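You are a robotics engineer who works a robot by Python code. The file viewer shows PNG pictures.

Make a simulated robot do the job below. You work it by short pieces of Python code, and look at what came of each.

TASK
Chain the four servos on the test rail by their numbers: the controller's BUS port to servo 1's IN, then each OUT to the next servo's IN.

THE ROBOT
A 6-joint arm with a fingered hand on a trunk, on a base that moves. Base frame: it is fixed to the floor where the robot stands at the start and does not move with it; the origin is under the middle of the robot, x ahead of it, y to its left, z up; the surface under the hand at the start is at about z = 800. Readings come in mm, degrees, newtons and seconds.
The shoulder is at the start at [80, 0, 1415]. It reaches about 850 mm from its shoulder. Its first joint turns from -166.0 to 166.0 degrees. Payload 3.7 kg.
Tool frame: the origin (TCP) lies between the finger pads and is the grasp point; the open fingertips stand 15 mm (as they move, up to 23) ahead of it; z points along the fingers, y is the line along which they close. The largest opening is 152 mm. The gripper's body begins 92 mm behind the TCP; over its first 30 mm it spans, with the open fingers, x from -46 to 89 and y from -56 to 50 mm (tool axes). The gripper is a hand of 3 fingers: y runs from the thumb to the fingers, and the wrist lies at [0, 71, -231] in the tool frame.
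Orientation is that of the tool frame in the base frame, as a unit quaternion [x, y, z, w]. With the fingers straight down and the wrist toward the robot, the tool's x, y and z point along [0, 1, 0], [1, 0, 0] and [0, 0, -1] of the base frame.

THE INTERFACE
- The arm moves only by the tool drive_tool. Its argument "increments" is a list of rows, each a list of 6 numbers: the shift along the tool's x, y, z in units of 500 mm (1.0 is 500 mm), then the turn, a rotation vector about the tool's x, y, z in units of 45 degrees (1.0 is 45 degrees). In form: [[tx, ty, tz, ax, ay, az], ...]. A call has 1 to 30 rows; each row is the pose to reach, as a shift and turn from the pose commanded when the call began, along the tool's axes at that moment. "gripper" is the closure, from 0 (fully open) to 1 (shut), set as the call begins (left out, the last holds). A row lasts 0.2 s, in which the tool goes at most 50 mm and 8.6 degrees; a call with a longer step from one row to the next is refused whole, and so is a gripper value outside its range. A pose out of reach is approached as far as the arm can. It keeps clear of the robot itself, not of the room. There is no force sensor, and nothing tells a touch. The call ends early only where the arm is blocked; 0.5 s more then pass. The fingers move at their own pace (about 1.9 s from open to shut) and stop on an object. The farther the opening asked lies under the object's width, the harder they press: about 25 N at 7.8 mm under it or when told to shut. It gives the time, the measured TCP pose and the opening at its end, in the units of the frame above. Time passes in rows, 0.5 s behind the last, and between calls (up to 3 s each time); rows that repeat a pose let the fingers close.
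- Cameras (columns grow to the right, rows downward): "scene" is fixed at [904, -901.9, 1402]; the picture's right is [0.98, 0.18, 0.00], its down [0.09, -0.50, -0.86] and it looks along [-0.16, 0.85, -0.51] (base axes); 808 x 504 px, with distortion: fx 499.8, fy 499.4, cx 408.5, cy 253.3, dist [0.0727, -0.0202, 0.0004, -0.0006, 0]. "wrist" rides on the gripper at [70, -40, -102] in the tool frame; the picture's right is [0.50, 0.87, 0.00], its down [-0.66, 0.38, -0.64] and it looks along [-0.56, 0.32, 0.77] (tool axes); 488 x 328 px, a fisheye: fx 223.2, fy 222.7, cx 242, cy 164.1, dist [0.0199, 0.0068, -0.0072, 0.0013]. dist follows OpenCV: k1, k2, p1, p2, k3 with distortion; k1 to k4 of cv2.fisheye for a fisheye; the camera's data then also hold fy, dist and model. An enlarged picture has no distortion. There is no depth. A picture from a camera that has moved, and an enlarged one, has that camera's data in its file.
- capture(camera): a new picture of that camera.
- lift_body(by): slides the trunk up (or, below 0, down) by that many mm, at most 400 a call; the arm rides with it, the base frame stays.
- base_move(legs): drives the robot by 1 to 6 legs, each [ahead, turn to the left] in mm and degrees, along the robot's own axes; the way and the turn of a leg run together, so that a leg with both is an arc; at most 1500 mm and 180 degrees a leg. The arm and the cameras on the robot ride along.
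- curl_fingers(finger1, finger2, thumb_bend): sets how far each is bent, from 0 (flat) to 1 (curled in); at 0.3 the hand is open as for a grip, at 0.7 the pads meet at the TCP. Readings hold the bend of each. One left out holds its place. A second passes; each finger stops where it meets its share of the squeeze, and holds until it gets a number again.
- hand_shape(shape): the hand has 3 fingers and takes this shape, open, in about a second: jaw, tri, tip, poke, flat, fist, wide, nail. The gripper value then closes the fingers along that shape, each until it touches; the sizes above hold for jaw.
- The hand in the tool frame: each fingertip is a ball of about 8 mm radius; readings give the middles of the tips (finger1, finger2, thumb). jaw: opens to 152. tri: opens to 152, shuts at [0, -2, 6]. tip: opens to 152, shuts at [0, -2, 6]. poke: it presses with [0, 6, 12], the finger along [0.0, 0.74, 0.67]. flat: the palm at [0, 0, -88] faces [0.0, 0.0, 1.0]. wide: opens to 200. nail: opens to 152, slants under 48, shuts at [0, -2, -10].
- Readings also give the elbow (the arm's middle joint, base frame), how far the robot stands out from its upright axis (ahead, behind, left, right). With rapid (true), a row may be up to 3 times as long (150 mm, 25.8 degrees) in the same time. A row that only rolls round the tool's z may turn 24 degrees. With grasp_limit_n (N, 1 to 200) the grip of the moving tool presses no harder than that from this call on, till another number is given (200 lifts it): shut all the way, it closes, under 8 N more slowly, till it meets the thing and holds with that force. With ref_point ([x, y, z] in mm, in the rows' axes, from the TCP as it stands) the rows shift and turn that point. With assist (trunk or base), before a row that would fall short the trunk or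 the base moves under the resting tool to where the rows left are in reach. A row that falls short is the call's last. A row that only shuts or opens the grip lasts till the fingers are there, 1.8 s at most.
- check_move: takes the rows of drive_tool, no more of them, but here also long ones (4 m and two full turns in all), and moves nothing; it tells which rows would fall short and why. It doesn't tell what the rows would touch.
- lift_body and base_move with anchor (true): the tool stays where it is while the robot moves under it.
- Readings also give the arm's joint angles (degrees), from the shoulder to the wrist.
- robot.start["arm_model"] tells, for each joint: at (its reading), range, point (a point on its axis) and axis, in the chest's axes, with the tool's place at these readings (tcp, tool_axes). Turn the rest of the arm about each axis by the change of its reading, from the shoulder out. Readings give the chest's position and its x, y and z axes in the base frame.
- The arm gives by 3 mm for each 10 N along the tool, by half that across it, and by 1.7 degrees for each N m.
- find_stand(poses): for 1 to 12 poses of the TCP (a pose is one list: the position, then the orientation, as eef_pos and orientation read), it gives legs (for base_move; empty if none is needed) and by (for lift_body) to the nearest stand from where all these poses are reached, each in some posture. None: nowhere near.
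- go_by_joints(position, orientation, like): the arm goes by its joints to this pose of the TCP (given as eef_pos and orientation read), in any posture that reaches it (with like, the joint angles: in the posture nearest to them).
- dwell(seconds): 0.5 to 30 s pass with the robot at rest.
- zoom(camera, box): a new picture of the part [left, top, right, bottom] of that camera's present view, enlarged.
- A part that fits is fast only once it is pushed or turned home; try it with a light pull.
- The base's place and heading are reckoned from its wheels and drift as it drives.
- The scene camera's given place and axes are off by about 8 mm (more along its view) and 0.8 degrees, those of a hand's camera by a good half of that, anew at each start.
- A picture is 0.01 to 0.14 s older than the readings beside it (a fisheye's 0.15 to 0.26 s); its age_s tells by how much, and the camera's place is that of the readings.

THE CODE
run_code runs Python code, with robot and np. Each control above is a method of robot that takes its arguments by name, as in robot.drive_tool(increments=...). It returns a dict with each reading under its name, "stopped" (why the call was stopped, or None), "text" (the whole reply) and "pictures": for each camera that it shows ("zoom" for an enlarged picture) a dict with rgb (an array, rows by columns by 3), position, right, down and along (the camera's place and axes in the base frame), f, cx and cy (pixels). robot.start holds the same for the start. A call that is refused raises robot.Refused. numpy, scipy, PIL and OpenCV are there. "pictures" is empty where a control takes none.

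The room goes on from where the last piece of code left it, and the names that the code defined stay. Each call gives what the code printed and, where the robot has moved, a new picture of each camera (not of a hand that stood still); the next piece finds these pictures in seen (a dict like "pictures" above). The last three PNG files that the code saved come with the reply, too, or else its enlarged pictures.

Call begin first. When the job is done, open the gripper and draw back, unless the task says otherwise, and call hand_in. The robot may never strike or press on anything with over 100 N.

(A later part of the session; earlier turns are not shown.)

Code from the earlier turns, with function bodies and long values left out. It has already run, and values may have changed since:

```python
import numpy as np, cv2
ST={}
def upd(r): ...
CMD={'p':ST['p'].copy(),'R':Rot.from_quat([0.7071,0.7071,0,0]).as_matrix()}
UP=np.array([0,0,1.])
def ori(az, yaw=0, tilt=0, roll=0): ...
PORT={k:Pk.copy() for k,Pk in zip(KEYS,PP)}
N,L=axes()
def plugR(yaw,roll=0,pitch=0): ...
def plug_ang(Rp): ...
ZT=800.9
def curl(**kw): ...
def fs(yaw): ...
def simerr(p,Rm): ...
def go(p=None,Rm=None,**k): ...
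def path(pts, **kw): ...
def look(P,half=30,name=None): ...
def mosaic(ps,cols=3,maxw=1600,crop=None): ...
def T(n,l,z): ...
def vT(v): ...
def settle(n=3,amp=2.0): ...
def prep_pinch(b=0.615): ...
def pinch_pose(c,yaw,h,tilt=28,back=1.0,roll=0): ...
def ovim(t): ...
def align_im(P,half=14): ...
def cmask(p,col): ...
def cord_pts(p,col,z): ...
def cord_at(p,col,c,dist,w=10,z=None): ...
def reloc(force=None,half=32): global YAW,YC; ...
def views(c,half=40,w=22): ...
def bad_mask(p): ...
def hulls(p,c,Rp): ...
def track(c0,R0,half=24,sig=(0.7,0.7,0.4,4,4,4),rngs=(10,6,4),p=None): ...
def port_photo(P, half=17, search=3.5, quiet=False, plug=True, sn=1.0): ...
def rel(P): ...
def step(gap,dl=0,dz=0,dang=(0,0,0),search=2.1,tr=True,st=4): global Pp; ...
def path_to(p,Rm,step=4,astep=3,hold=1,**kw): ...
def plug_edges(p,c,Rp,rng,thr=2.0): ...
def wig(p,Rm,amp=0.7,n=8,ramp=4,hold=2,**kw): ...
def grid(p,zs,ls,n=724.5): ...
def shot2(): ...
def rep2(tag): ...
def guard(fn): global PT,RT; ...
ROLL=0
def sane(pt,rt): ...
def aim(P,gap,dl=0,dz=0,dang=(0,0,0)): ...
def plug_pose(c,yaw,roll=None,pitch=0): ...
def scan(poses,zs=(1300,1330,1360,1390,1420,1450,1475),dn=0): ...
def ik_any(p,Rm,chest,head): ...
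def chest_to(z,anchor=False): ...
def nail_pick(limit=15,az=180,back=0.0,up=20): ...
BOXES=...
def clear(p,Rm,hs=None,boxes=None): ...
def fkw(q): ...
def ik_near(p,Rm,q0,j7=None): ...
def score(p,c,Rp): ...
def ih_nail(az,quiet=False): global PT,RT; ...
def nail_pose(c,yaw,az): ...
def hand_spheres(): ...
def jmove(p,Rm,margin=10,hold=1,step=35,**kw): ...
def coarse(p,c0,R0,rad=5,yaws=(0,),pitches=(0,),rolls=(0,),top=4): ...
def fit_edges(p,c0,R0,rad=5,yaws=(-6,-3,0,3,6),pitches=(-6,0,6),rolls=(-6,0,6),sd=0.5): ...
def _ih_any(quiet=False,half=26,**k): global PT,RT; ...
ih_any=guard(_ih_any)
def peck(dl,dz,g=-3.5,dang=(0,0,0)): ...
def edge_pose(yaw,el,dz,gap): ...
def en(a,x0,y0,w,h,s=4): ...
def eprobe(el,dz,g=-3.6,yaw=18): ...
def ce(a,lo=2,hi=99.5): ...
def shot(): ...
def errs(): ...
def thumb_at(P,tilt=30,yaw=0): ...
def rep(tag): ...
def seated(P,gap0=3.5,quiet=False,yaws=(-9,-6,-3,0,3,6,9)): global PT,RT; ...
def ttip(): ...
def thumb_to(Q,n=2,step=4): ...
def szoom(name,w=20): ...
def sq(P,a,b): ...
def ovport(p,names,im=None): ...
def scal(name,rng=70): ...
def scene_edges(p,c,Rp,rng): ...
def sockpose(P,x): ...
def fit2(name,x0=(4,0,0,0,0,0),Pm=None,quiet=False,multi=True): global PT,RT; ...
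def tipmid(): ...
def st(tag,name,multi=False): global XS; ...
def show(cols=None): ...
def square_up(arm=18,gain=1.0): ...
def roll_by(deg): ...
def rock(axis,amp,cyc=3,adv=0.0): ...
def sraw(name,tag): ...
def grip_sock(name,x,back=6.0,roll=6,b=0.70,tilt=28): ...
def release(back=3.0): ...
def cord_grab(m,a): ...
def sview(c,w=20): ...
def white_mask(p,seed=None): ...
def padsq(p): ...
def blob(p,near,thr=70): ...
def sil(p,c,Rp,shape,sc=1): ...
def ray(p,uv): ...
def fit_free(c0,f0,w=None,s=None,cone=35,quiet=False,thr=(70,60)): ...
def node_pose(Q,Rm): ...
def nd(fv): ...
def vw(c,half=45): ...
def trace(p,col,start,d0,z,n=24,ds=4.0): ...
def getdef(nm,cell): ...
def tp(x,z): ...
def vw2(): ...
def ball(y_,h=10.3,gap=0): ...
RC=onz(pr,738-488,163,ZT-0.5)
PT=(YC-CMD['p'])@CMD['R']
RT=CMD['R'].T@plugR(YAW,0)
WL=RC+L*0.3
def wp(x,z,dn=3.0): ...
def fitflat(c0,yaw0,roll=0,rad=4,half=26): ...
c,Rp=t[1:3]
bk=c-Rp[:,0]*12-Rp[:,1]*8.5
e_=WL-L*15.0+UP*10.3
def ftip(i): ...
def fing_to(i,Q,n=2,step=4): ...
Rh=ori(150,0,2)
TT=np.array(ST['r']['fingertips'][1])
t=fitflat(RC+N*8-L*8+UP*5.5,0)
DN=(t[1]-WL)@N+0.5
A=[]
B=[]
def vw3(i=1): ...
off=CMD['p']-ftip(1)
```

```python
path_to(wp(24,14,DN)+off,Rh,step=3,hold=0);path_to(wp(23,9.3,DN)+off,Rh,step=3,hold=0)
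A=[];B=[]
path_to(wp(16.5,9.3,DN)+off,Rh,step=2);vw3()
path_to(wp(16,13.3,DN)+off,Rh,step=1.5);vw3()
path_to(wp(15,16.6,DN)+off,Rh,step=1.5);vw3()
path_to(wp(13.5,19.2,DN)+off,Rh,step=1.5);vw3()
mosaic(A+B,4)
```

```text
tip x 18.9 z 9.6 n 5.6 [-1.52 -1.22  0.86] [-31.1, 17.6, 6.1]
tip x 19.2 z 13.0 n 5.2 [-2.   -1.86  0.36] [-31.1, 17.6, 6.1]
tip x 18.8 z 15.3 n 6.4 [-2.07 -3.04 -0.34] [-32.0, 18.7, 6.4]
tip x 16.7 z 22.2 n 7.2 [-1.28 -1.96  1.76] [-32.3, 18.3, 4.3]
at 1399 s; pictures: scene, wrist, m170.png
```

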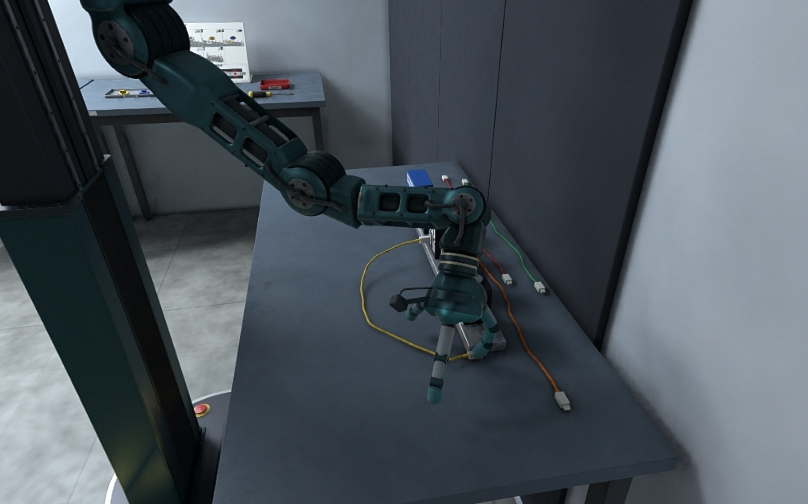

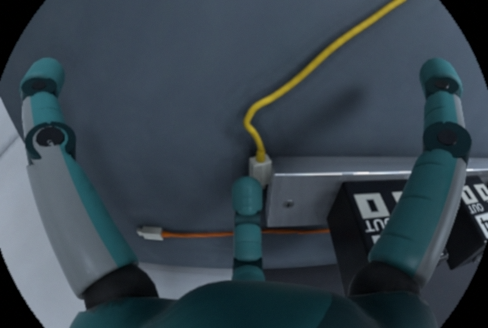

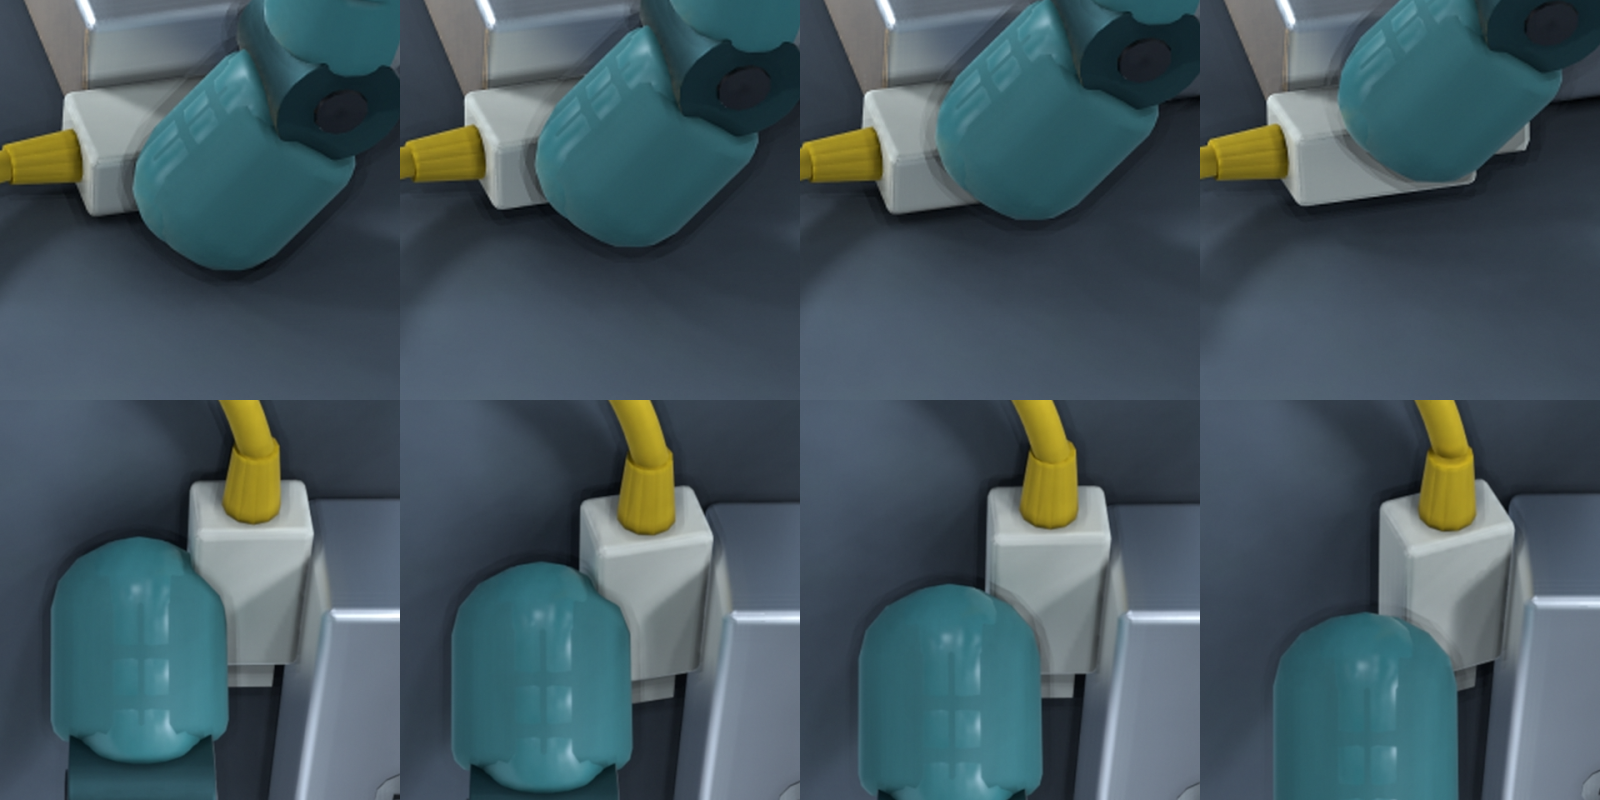

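```python
path_to(wp(24,20,DN)+off,Rh,step=3,hold=0);path_to(wp(25,10,DN)+off,Rh,step=3,hold=1)
fing_to(1,wp(24,9.5,DN+1),2);off=CMD['p']-ftip(1)
A=[];B=[];vw3()
ARC=[(21,9.3),(18,9.2),(16.5,9.2),(16.5,11),(16.2,13),(15.8,14.8),(15.2,16.4),(14.5,17.8),(13.7,19),(12.7,20),(11.6,20.7),(10.3,21),(9,20.8),(8.7,20.3)]
path([(wp(x_,z_,DN+1)+off,Rh) for x_,z_ in ARC]);vw3()
path_to(wp(12,32,DN)+off,Rh,step=3);vw3()
mosaic(A+B,3)
```

```text
finger at [1.2  2.47 0.46] [-31.8, 19.0, 5.7]
tip x 21.5 z 10.0 n 8.3 [-0.53  0.85  0.28] [-31.8, 19.0, 5.7]
tip x 9.2 z 22.0 n 6.0 [-0.85  0.94  3.25] [-31.3, 18.0, 7.3]
tip x 12.8 z 31.1 n 5.4 [-2.23  0.34 -0.55] [-32.8, 19.2, 5.9]
at 1408 s; pictures: scene, wrist, m171.png
```

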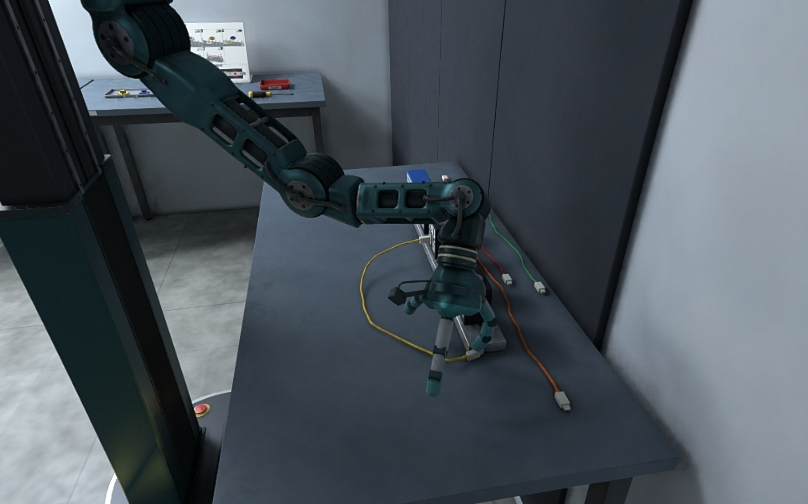

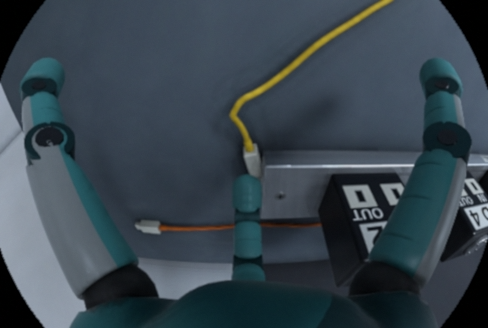

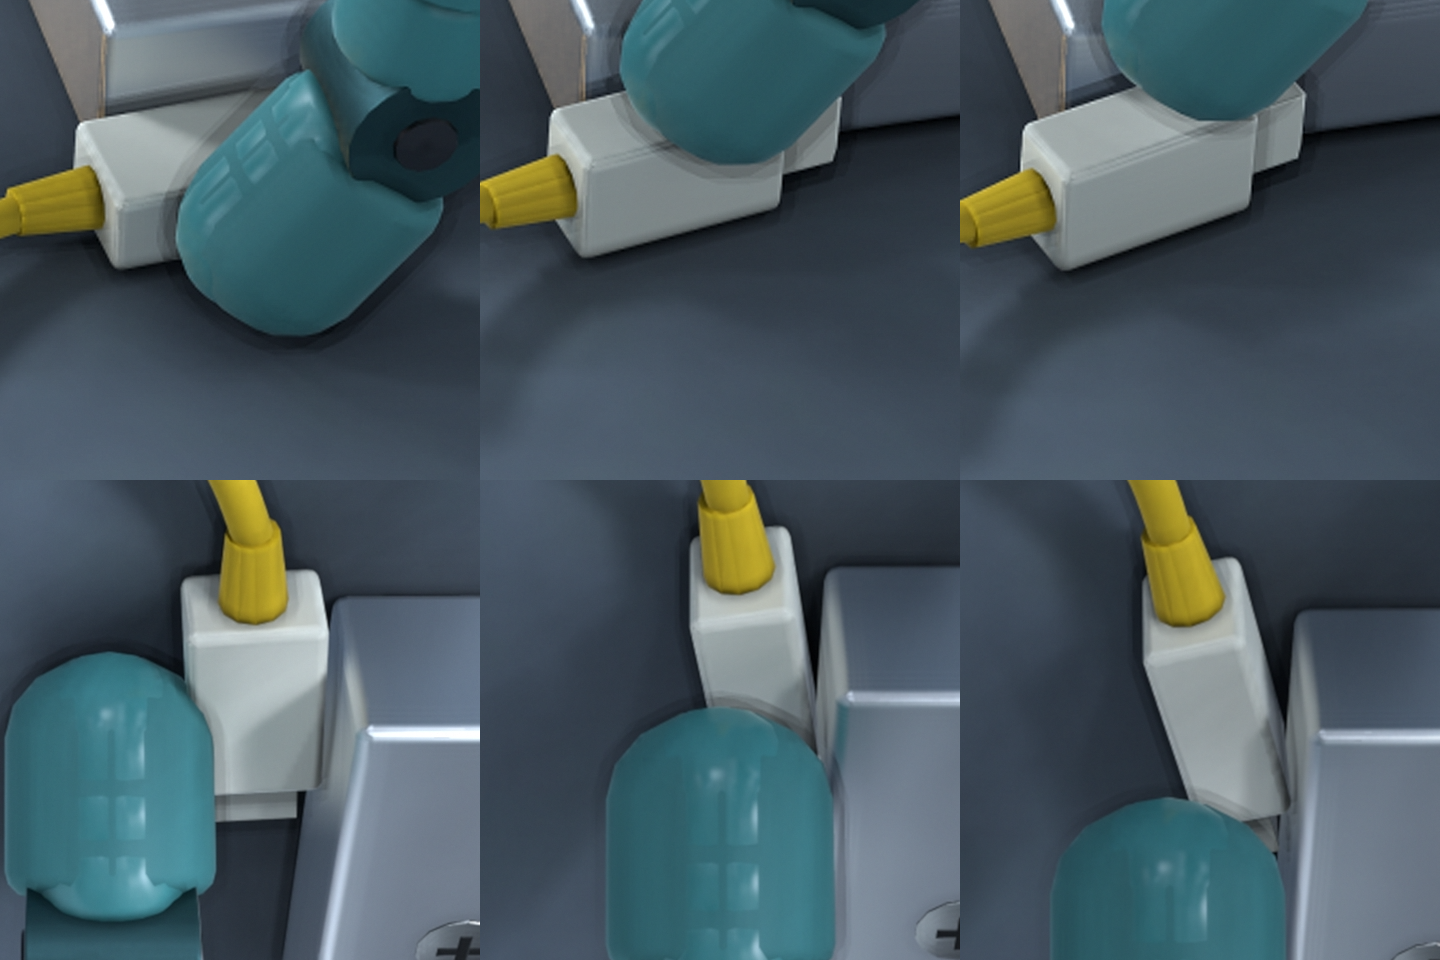

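```python
go(CMD['p']+UP*6+N*8,step=5,hold=1,quiet=True)
t=fitflat(RC+N*7-L*9+UP*7.5,16,90);c,Rp=t[1:3];f_=Rp[:,0]*[1,1,0];f_/=np.linalg.norm(f_)
tp_=c-f_*3;tp_[2]=ZT+14
fing_to(1,tp_+UP*13,2);off=CMD['p']-ftip(1)
A=[];B=[ovim(t)[4:484,4:484]];A.append(sview(WL-L*10+UP*8+N*8,12)['rgb'][14:494,164:644])
path([(tp_+UP*h_-f_*d_+off,Rh) for h_,d_ in((10,0),(8,0),(6.3,0),(6.3,0),(6.3,4),(6.3,8),(6.3,12),(6.3,16),(6.3,20),(6.3,23),(6.3,24),(6.3,24),(10,24),(16,24),(20,20))]);vw3()
mosaic(A+B,2)
```

```text
plug-RC [ 6.15 -7.96  6.71] [14.27 89.97 -0.55] score 157
finger at [-0.57 -0.56 -1.93] [-32.8, 19.2, 5.9]
tip x 12.4 z 35.0 n -17.8 [-1.27  1.07  1.05] [-31.2, 18.6, 6.0]
at 1414 s; pictures: scene, wrist, m172.png
```

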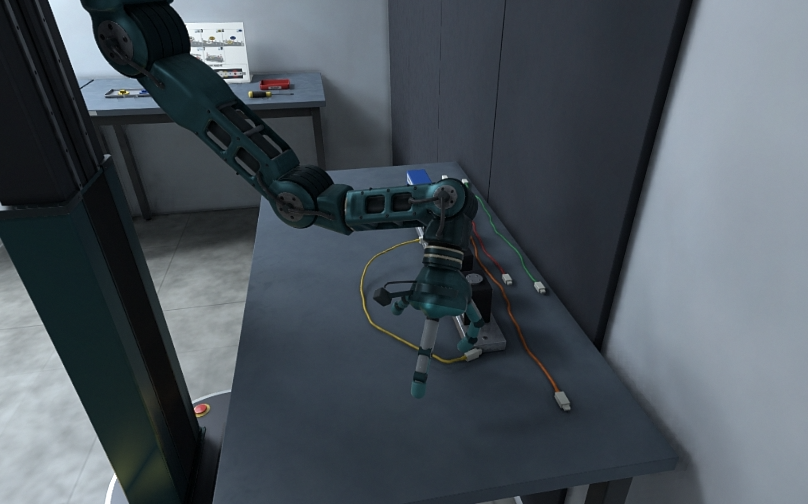

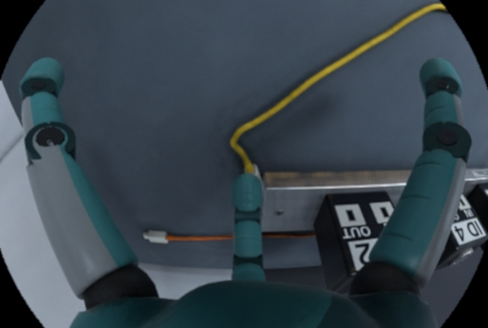

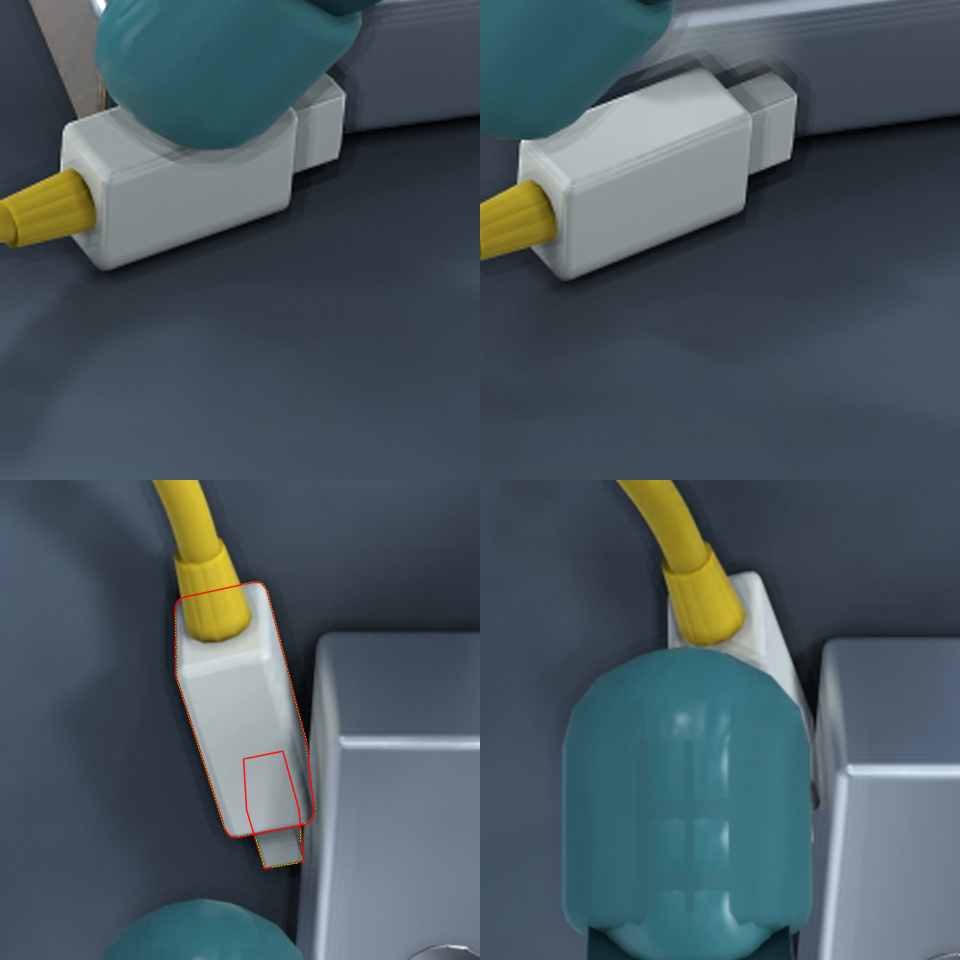

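```python
go(CMD['p']+N*28,step=10,hold=1,quiet=True)
t=fitflat(RC+N*4-L*9+UP*7,16,90);c,Rp=t[1:3];f_=Rp[:,0]*[1,1,0];f_/=np.linalg.norm(f_)
tp_=c-f_*2;tp_[2]=ZT+14
def foff(i): return -CMD['R']@np.array(ST['r']['fingertips'][i])-ERRB
ERRB=-N*1.2+L*0.8+UP*0.2
go(tp_+UP*13+foff(1),step=5,hold=1,quiet=True);off=foff(1)
path([(tp_+UP*h_-f_*d_+off,Rh) for h_,d_ in((9,0),(6.5,0),(4.6,0),(4.6,0))])
A=[];B=[];vw3()
path([(tp_+UP*h_-f_*d_+off,Rh) for h_,d_ in((4.6,4),(4.6,8),(4.6,12),(4.6,16),(4.6,20),(4.6,22),(4.6,22),(10,22),(16,22),(22,12),(22,0))]);vw3()
mosaic(A+B,2)
```

```text
plug-RC [ 4.06 -7.85  6.95] [17.43 89.79 -0.31] score 165
tip x 10.0 z 22.6 n 2.9 [-0.47 -0.45  3.87] [-31.2, 18.6, 6.0]
tip x 10.2 z 35.5 n 3.1 [-0.69  0.93 -0.63] [-32.3, 17.6, 5.6]
at 1420 s; pictures: scene, wrist, m173.png
```

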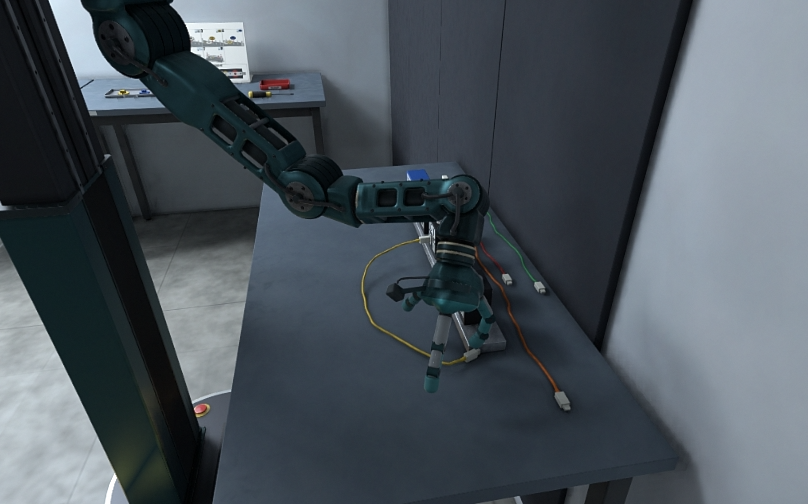

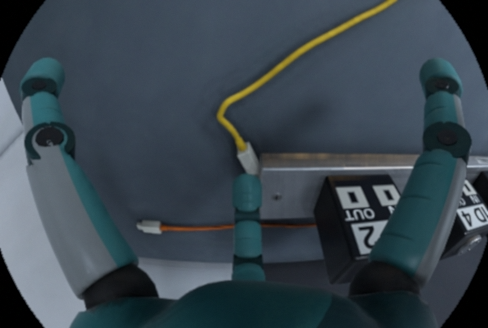

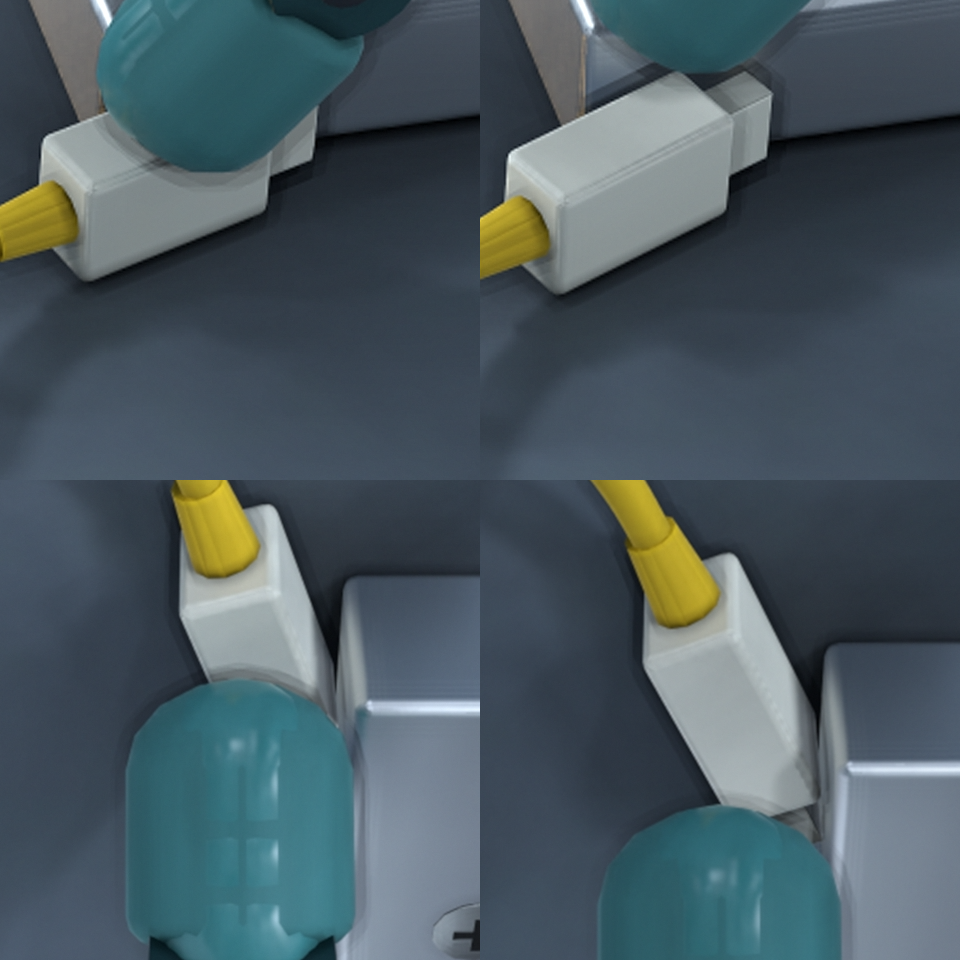

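```python
go(wp(12,26,36)+foff(1),step=8,quiet=True);go(wp(11.5,10.3,35)+foff(1),step=5,hold=1,quiet=True);off=foff(1)
A=[];B=[];vw3()
path([(wp(11.5,10.3,d_)+off,Rh) for d_ in (31,27,24,21,18,15,12,12)]);vw3()
path([(wp(11.5,10.3,d_)+off,Rh) for d_ in (9,6,3,1,1,6)]);vw3()
mosaic(A+B,3)
```

```text
tip x 12.6 z 10.2 n 35.0 [-1.21 -0.16 -0.01] [-32.3, 17.6, 5.6]
tip x 11.8 z 10.7 n 12.9 [-0.33  0.61  0.49] [-32.3, 17.6, 5.6]
tip x 11.8 z 10.2 n 5.3 [-1.93  0.67  0.09] [-32.3, 17.6, 5.6]
at 1426 s; pictures: scene, wrist, m174.png
```

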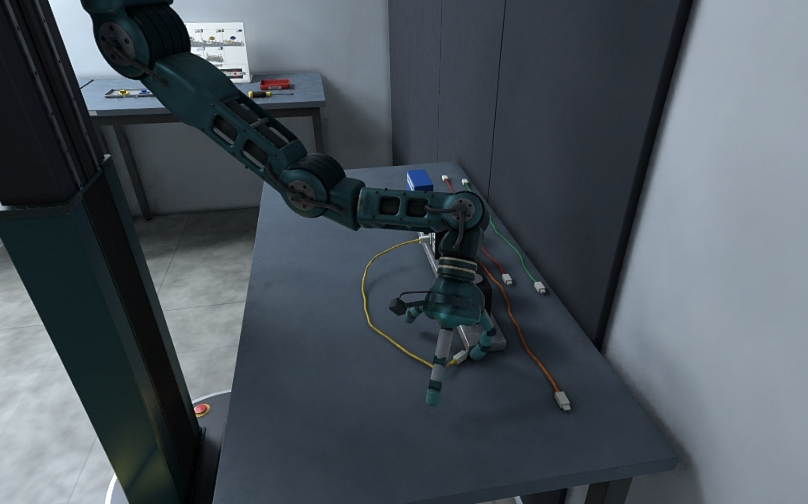

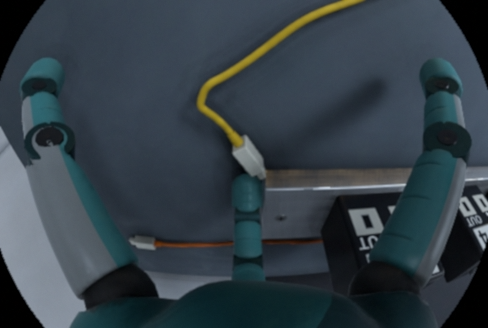

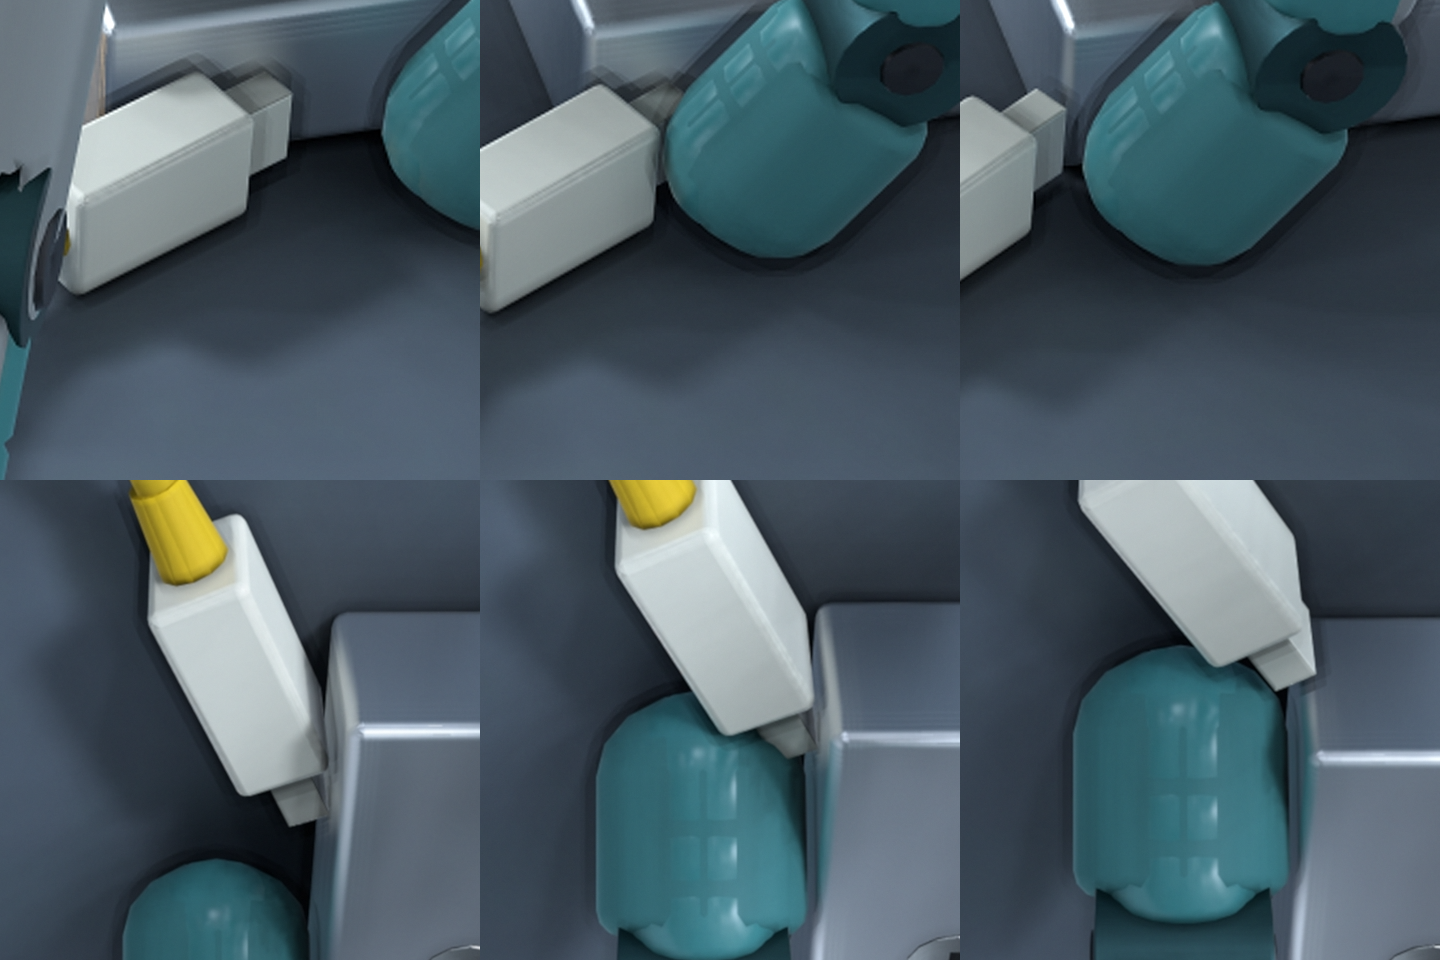

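```python
go(CMD['p']+N*4-L*3,quiet=True);go(CMD['p']+UP*32,step=10,quiet=True)
prep_pinch(0.6)
YC=WL-N*13-L*12+UP*7;YAW=36
BXR=[BOXES[0],((718,-558,0),(785,104,820)),((724,-510,0),(778,-92,903)),((724,-40,0),(778,66,897)),BOXES[3]]
for y_ in (20,25,30):
    P_=pinch_pose(YC,y_,10,back=3,tilt=22);X,r=hand_spheres();print(y_,simerr(*P_),clear(*P_,(X[4:8],r[4:8]),BXR))
go(*pinch_pose(YC,24,30,back=3,tilt=22),hold=2,quiet=True)
t=reloc(force=90,half=28);mosaic([ovim(t),sview(YC)],2)
```

```text
tips [[23.2, 14.0, 6.6], [-98.1, 57.5, -12.0], [-0.7, -28.2, 5.2]] [0.6, 0.04, 0.6]
20 (8.023112787191382e-12, array([  35.94,   33.55,    0.  ,   71.9 ,  -19.16,  -77.44, -109.72])) 20.02008074419333
25 (5.420233142767595e-13, array([  36.76,   33.75,    0.  ,   71.52,  -16.34,  -75.57, -115.16])) 13.171665303335438
30 (2.65576482195783e-11, array([  37.56,   34.09,    0.  ,   70.89,  -13.37,  -73.85, -120.69])) 6.795153708986845
plug [ 700.8  -567.08  807.19] [31.16 90.24 -0.59] 0.011 1.0
at 1432 s; pictures: scene, wrist, m175.png
```

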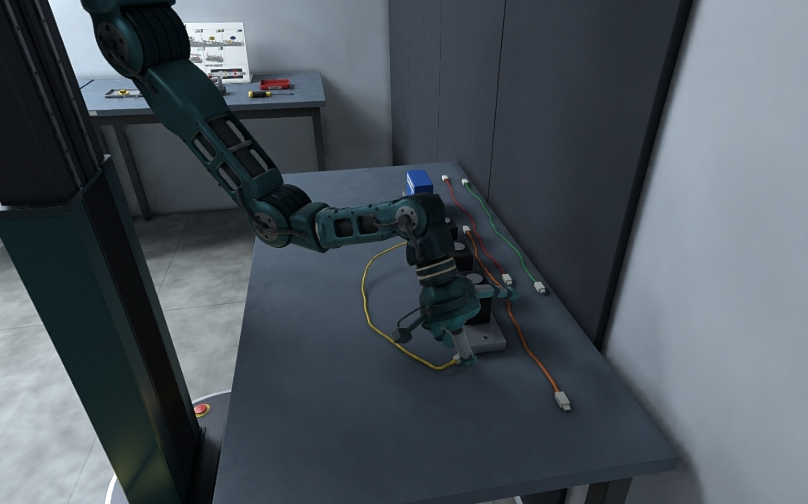

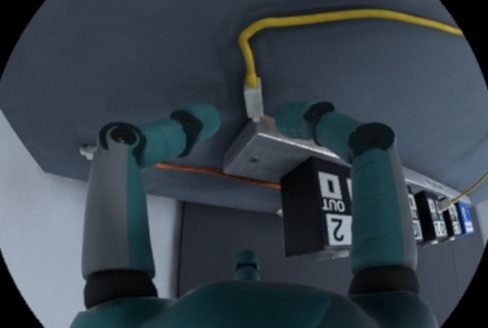

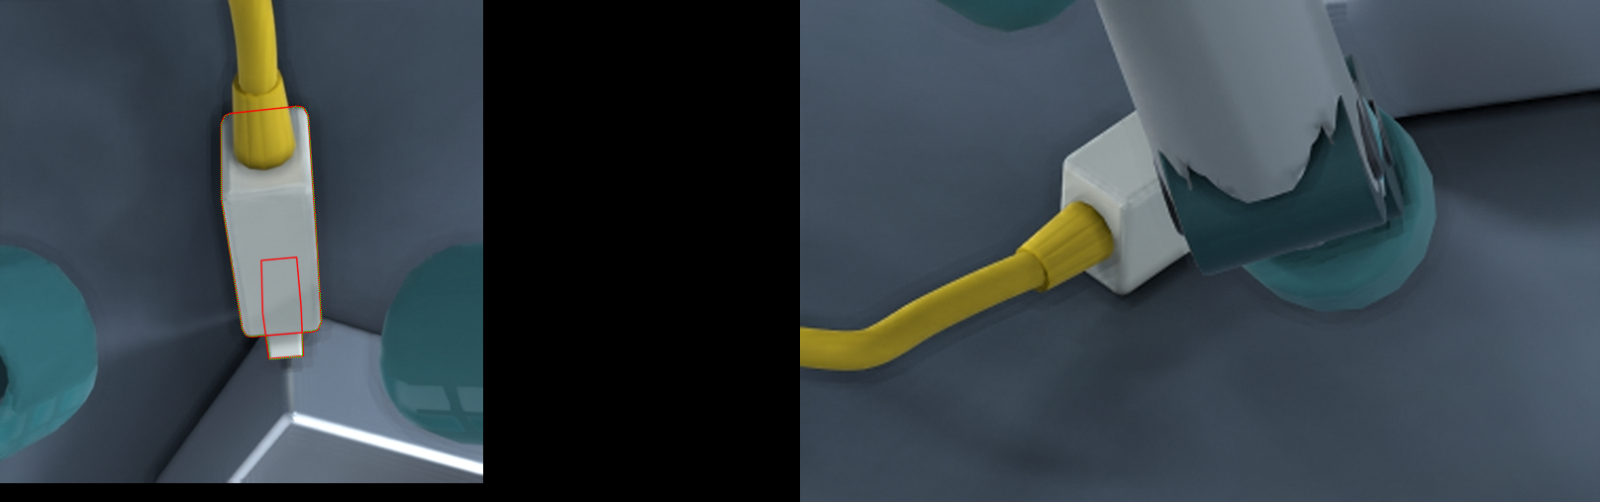

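```python
def hpinch(yaw_h,tilt=20,h=9.6,back=2.5,b=0.688):
    global PT,RT
    c=YC-fs(YAW)[0]*back
    def pose(h_):
        Rm=ori(150,yaw_h,tilt);q=c.copy();q[2]=ZT+h_;return q-Rm@np.array([5.9,-3.3,6.3]),Rm
    go(*pose(17),step=5,hold=1,quiet=True,grasp_limit_n=25)
    curl(finger1=0.648,thumb_bend=0.648)
    go(*pose(h),step=2.5,hold=2,quiet=True);print('err',errs()[0],'tips z',[round(ftip(i)[2]-ZT,1) for i in(0,2)])
    curl(finger1=b,thumb_bend=b);print('err',errs()[0],'tips z',[round(ftip(i)[2]-ZT,1) for i in(0,2)])
    PT=(YC-CMD['p'])@CMD['R'];RT=CMD['R'].T@plugR(yaw_h,90)
hpinch(28)
go(CMD['p']+UP*8-fs(28)[0]*4,step=4,hold=0,quiet=True);go(CMD['p']+UP*12-N*30,step=8,hold=1,quiet=True)
t=ih_any()
def gripinfo():
    tp=np.array(ST['r']['fingertips']);print('tips in plug frame (along, up)',[np.round([((tp[i]-PT)@RT)[0],((tp[i]-PT)@RT)[1]],1).tolist() for i in(0,2)])
gripinfo();mosaic([ovim(t),sview(CMD['p']-UP*8)],2)
```

```text
tips [[16.9, 10.4, 6.1], [-99.5, 57.3, -11.9], [-0.3, -20.1, 5.6]] [0.64, 0.04, 0.64]
err [-0.46 -0.37  0.17] tips z [np.float64(9.0), np.float64(9.4)]
tips [[10.4, 6.1, 7.2], [-99.5, 57.3, -11.9], [-0.1, -13.2, 9.1]] [0.68, 0.04, 0.7]
err [-1.45  0.12  2.77] tips z [np.float64(11.7), np.float64(9.9)]
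in hand [ 4.58 -1.64 10.19] ang [ 32.89 102.18  -0.54] rel [  5.22 103.96 -20.46] score 75 0.01
Traceback (most recent call last):
  File "code271", line 13, in <module>
    t=ih_any()
  File "code153", line 13, in w
    if not sane(PT,RT): PT,RT=o;raise RuntimeError('in-hand fit not sane')
                                ^^^^^^^^^^^^^^^^^^^^^^^^^^^^^^^^^^^^^^^^^^
RuntimeError: in-hand fit not sane
at 1439 s; pictures: scene, wrist, 2426_zoom.png
```

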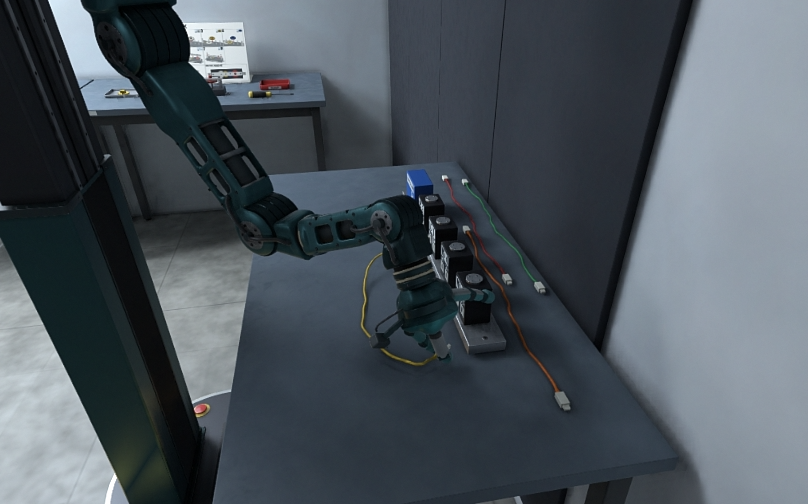

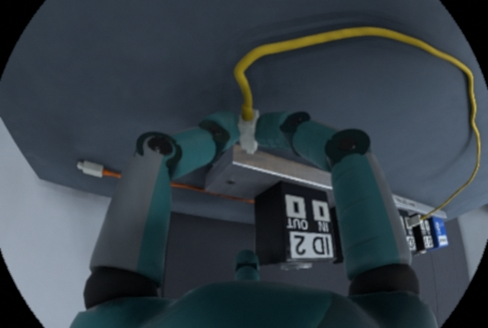

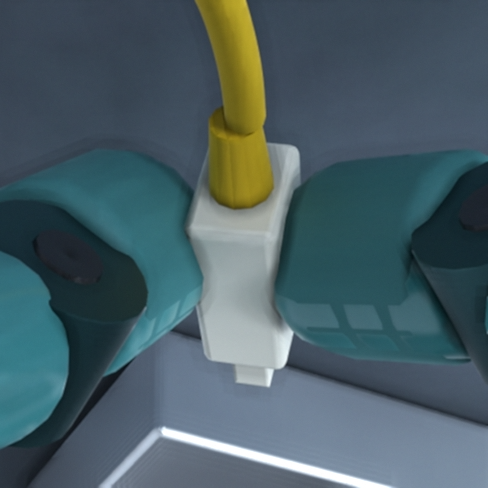

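```python
def sane(PT,RT):
    a=plug_ang(ori(150,0,0)@RT);return np.linalg.norm(PT-[5,-3,9])<12 and abs(a[0])<20 and min(abs((a[1]-ROLL+90)%180-90),99)<28 and -45<a[2]<0
ROLL=90
def gripinfo():
    tp=np.array(ST['r']['fingertips']);print('tips in plug frame (along, up)',[np.round([((tp[i]-PT)@RT)[0],((tp[i]-PT)@RT)[1]],1).tolist() for i in(0,2)],tp[0],tp[2])
t=ih_any();gripinfo()
def carry_pose(n_,l_,z_,yaw=0): return plug_pose(T(n_,l_,z_),yaw,90)
scan([carry_pose(640,-560,850,10),carry_pose(620,-400,865),carry_pose(620,-250,868),carry_pose(630,-100,865),carry_pose(660,-12,850),aim(PORT['BUS'],-4)],zs=(1275,1320,1360,1400,1420,1450))
```

```text
in hand [ 4.58 -1.64 10.18] ang [ 32.92 102.24  -0.53] rel [  5.25 104.03 -20.46] score 75 0.009
tips in plug frame (along, up) [[-1.4, 1.6], [-3.0, 3.0]] [11.   7.8  5.5] [ -0.1 -13.2   9.1]
1275 [(101, -89, -100), None, None, None, None, None]
1320 [(94, -82, -95), (110, -109, -76), None, None, None, (29, -114, -13)]
1360 [(87, -76, -90), (104, -104, -70), None, None, None, None]
1400 [(79, -69, -84), (96, -98, -63), None, None, (21, -105, -3), None]
1420 [(74, -65, -81), (92, -95, -60), (89, -113, -42), None, None, None]
1450 [(66, -60, -76), (85, -90, -55), (82, -108, -37), (58, -113, -15), None, None]
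at 1439 s; pictures: 2428_zoom.png
```

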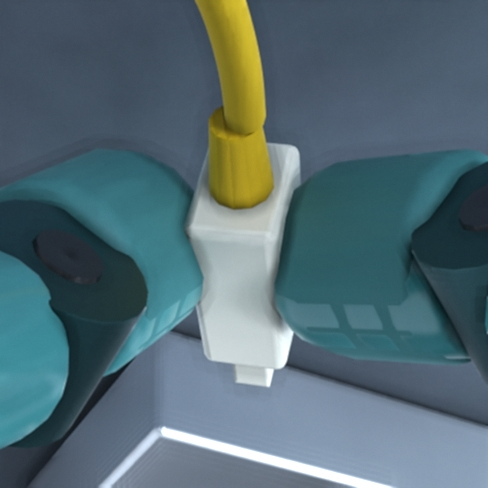

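```python
def reseat(c,yaw,tilt=22,b=0.688,tries=4):
    global PT,RT
    Rm=ori(150,yaw,tilt);q=c.copy();q[2]=ZT+10.3;P0=q-Rm@np.array([5.9,-3.3,6.3])
    go(P0+UP*8,Rm,step=8,quiet=True);go(P0,Rm,step=2.5,hold=1,quiet=True)
    for k in range(tries):
        upd(robot.curl_fingers(finger1=0.652,thumb_bend=0.652));curl(finger1=b,thumb_bend=b)
        tp=np.array(ST['r']['fingertips'])
        if -1.0<tp[0,2]-tp[2,2]<1.6:break
    RT=CMD['R'].T@plugR(yaw,90)
    go(CMD['p']+UP*16,step=6,hold=1,quiet=True)
reseat(T(650,-560,0),15)
t=ih_any();gripinfo();mosaic([ovim(t),sview(CMD['p']-UP*8)],2)
```

```text
tips [[11.2, 5.7, 5.9], [-99.5, 57.3, -11.9], [-0.8, -12.5, 7.8]] [0.67, 0.04, 0.7]
tips [[11.0, 5.2, 5.7], [-99.5, 57.3, -11.9], [-0.3, -12.0, 7.6]] [0.68, 0.04, 0.7]
tips [[11.2, 6.9, 6.2], [-99.5, 57.3, -11.9], [-0.1, -12.2, 7.1]] [0.67, 0.04, 0.69]
in hand [ 3.79 -2.58 10.84] ang [17.61 94.77 -0.66] rel [  2.82  95.83 -22.63] score 72 0.018
tips in plug frame (along, up) [[-1.6, 3.5], [-3.3, 3.0]] [9.2 6.3 6. ] [  0.1 -12.5   7.8]
at 1450 s; pictures: scene, wrist, m176.png
```

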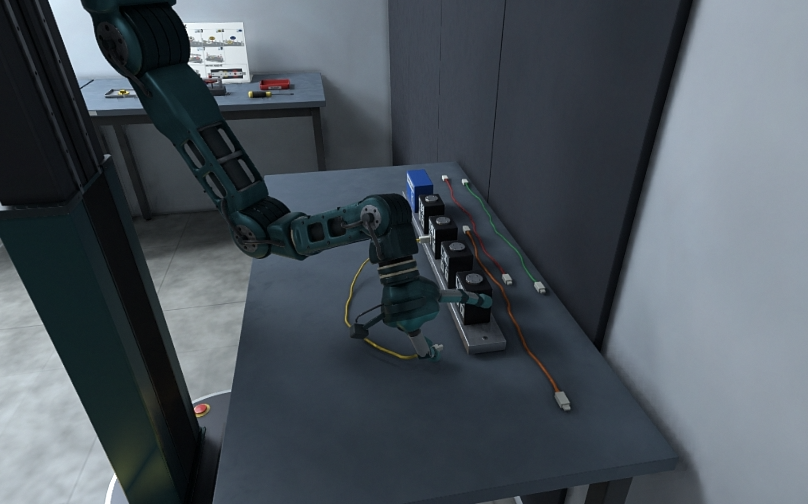

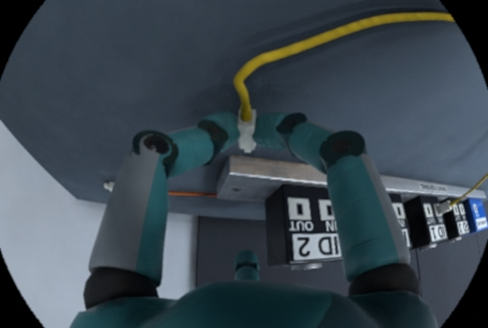

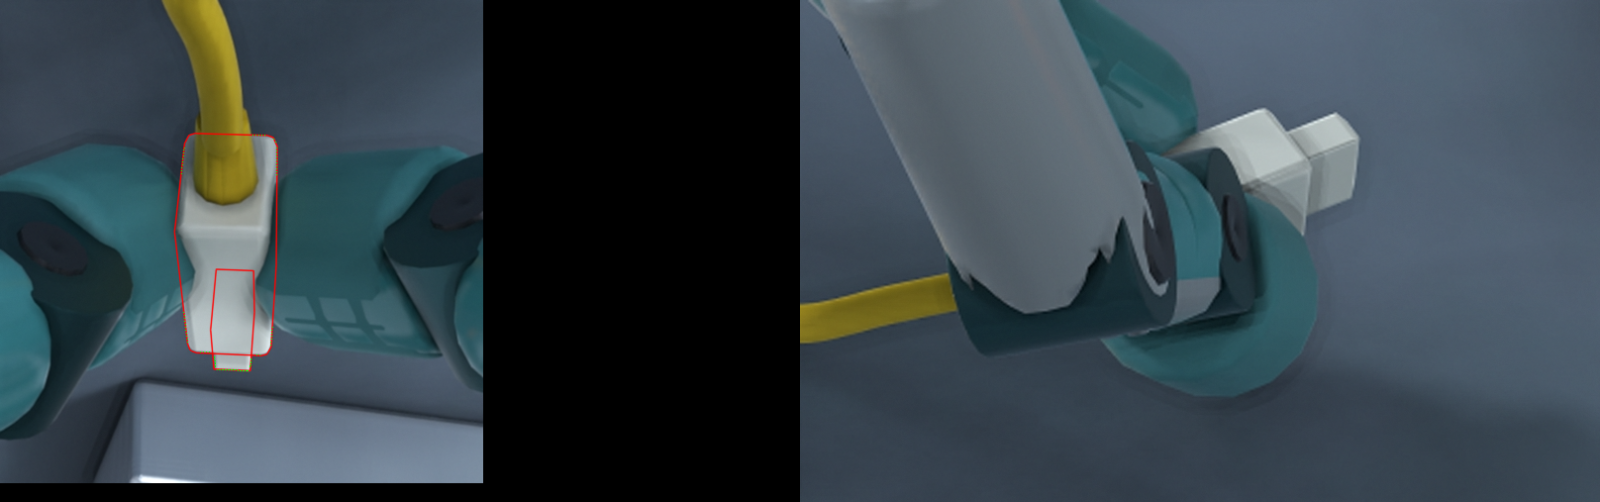

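```python
scan([carry_pose(610,-450,835,5),carry_pose(610,-250,838,5),carry_pose(620,-120,840,5),carry_pose(640,-50,843,5),aim(PORT['BUS'],40),aim(PORT['BUS'],-4)],zs=(1340,1360,1380,1400,1420,1450,1470))
```

```text
1340 [(105, -92, -85), (109, -114, -58), None, None, None, (48, -114, -19)]
1360 [(102, -88, -82), (105, -111, -55), None, None, None, (41, -109, -16)]
1380 [(98, -85, -80), (101, -108, -52), None, None, (54, -114, -15), (32, -103, -12)]
1400 [(94, -81, -77), (97, -104, -49), (84, -114, -31), (68, -113, -23), (47, -109, -12), None]
1420 [(89, -78, -75), (93, -101, -47), (79, -110, -29), (63, -109, -20), (39, -104, -9), None]
1450 [(82, -72, -71), (86, -96, -42), (72, -105, -25), (53, -103, -16), None, None]
1470 [(77, -69, -68), (81, -92, -40), (66, -101, -22), (45, -97, -12), None, None]
at 1450 s; pictures: none, as the robot has not moved
```

```python
go(*carry_pose(610,-470,835,5),step=30,quiet=True)
chest_to(1412,anchor=True)
for w_ in [carry_pose(610,-250,838,5),carry_pose(620,-120,840,5),carry_pose(640,-50,843,5),aim(PORT['BUS'],40)]: go(*w_,step=35,quiet=True)
chest_to(1383,anchor=True)
go(*aim(PORT['BUS'],32),hold=2)
t=ih_any();gripinfo()
Pp=port_photo(PORT['BUS'])
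mosaic([ovim(t),align_im(Pp,20)],2)
```

```text
tcp(T) [ 609.38 -467.22  845.1 ] err [-0.56  1.47 -1.6 ] 0.18 deg q [ 25.4   5.6   0.   89.7 -34.5 -77.4 -78.4] open 7.3
chest [ 252.3 -167.2 1413.3]
tcp(T) [664.56  -8.73 856.6 ] err [-0.2   1.16 -1.2 ] 0.09 deg q [ -41.5   34.9    0.    52.5  -29.4 -113.3  -14.4] open 7.5
chest [ 250.2 -167.3 1386. ]
tcp(T) [673.36 -10.65 857.9 ] err [ 0.6  -0.76  0.1 ] 0.09 deg q [ -40.8   36.6    0.    49.2  -29.3 -111.6  -14.1] open 7.5
in hand [ 4.05 -0.93 11.35] ang [ 4.   86.97  0.56] rel [  7.04  94.41 -21.61] score 81 0.022
tips in plug frame (along, up) [[-3.7, 3.4], [-4.7, 3.9]] [12.4  7.1  6. ] [ -0.2 -12.    6.8]
port offset [ 1.06 -0.9   0.2 ] corr 0.91 96 med px 0.10
at 1462 s; pictures: scene, wrist, m177.png
```

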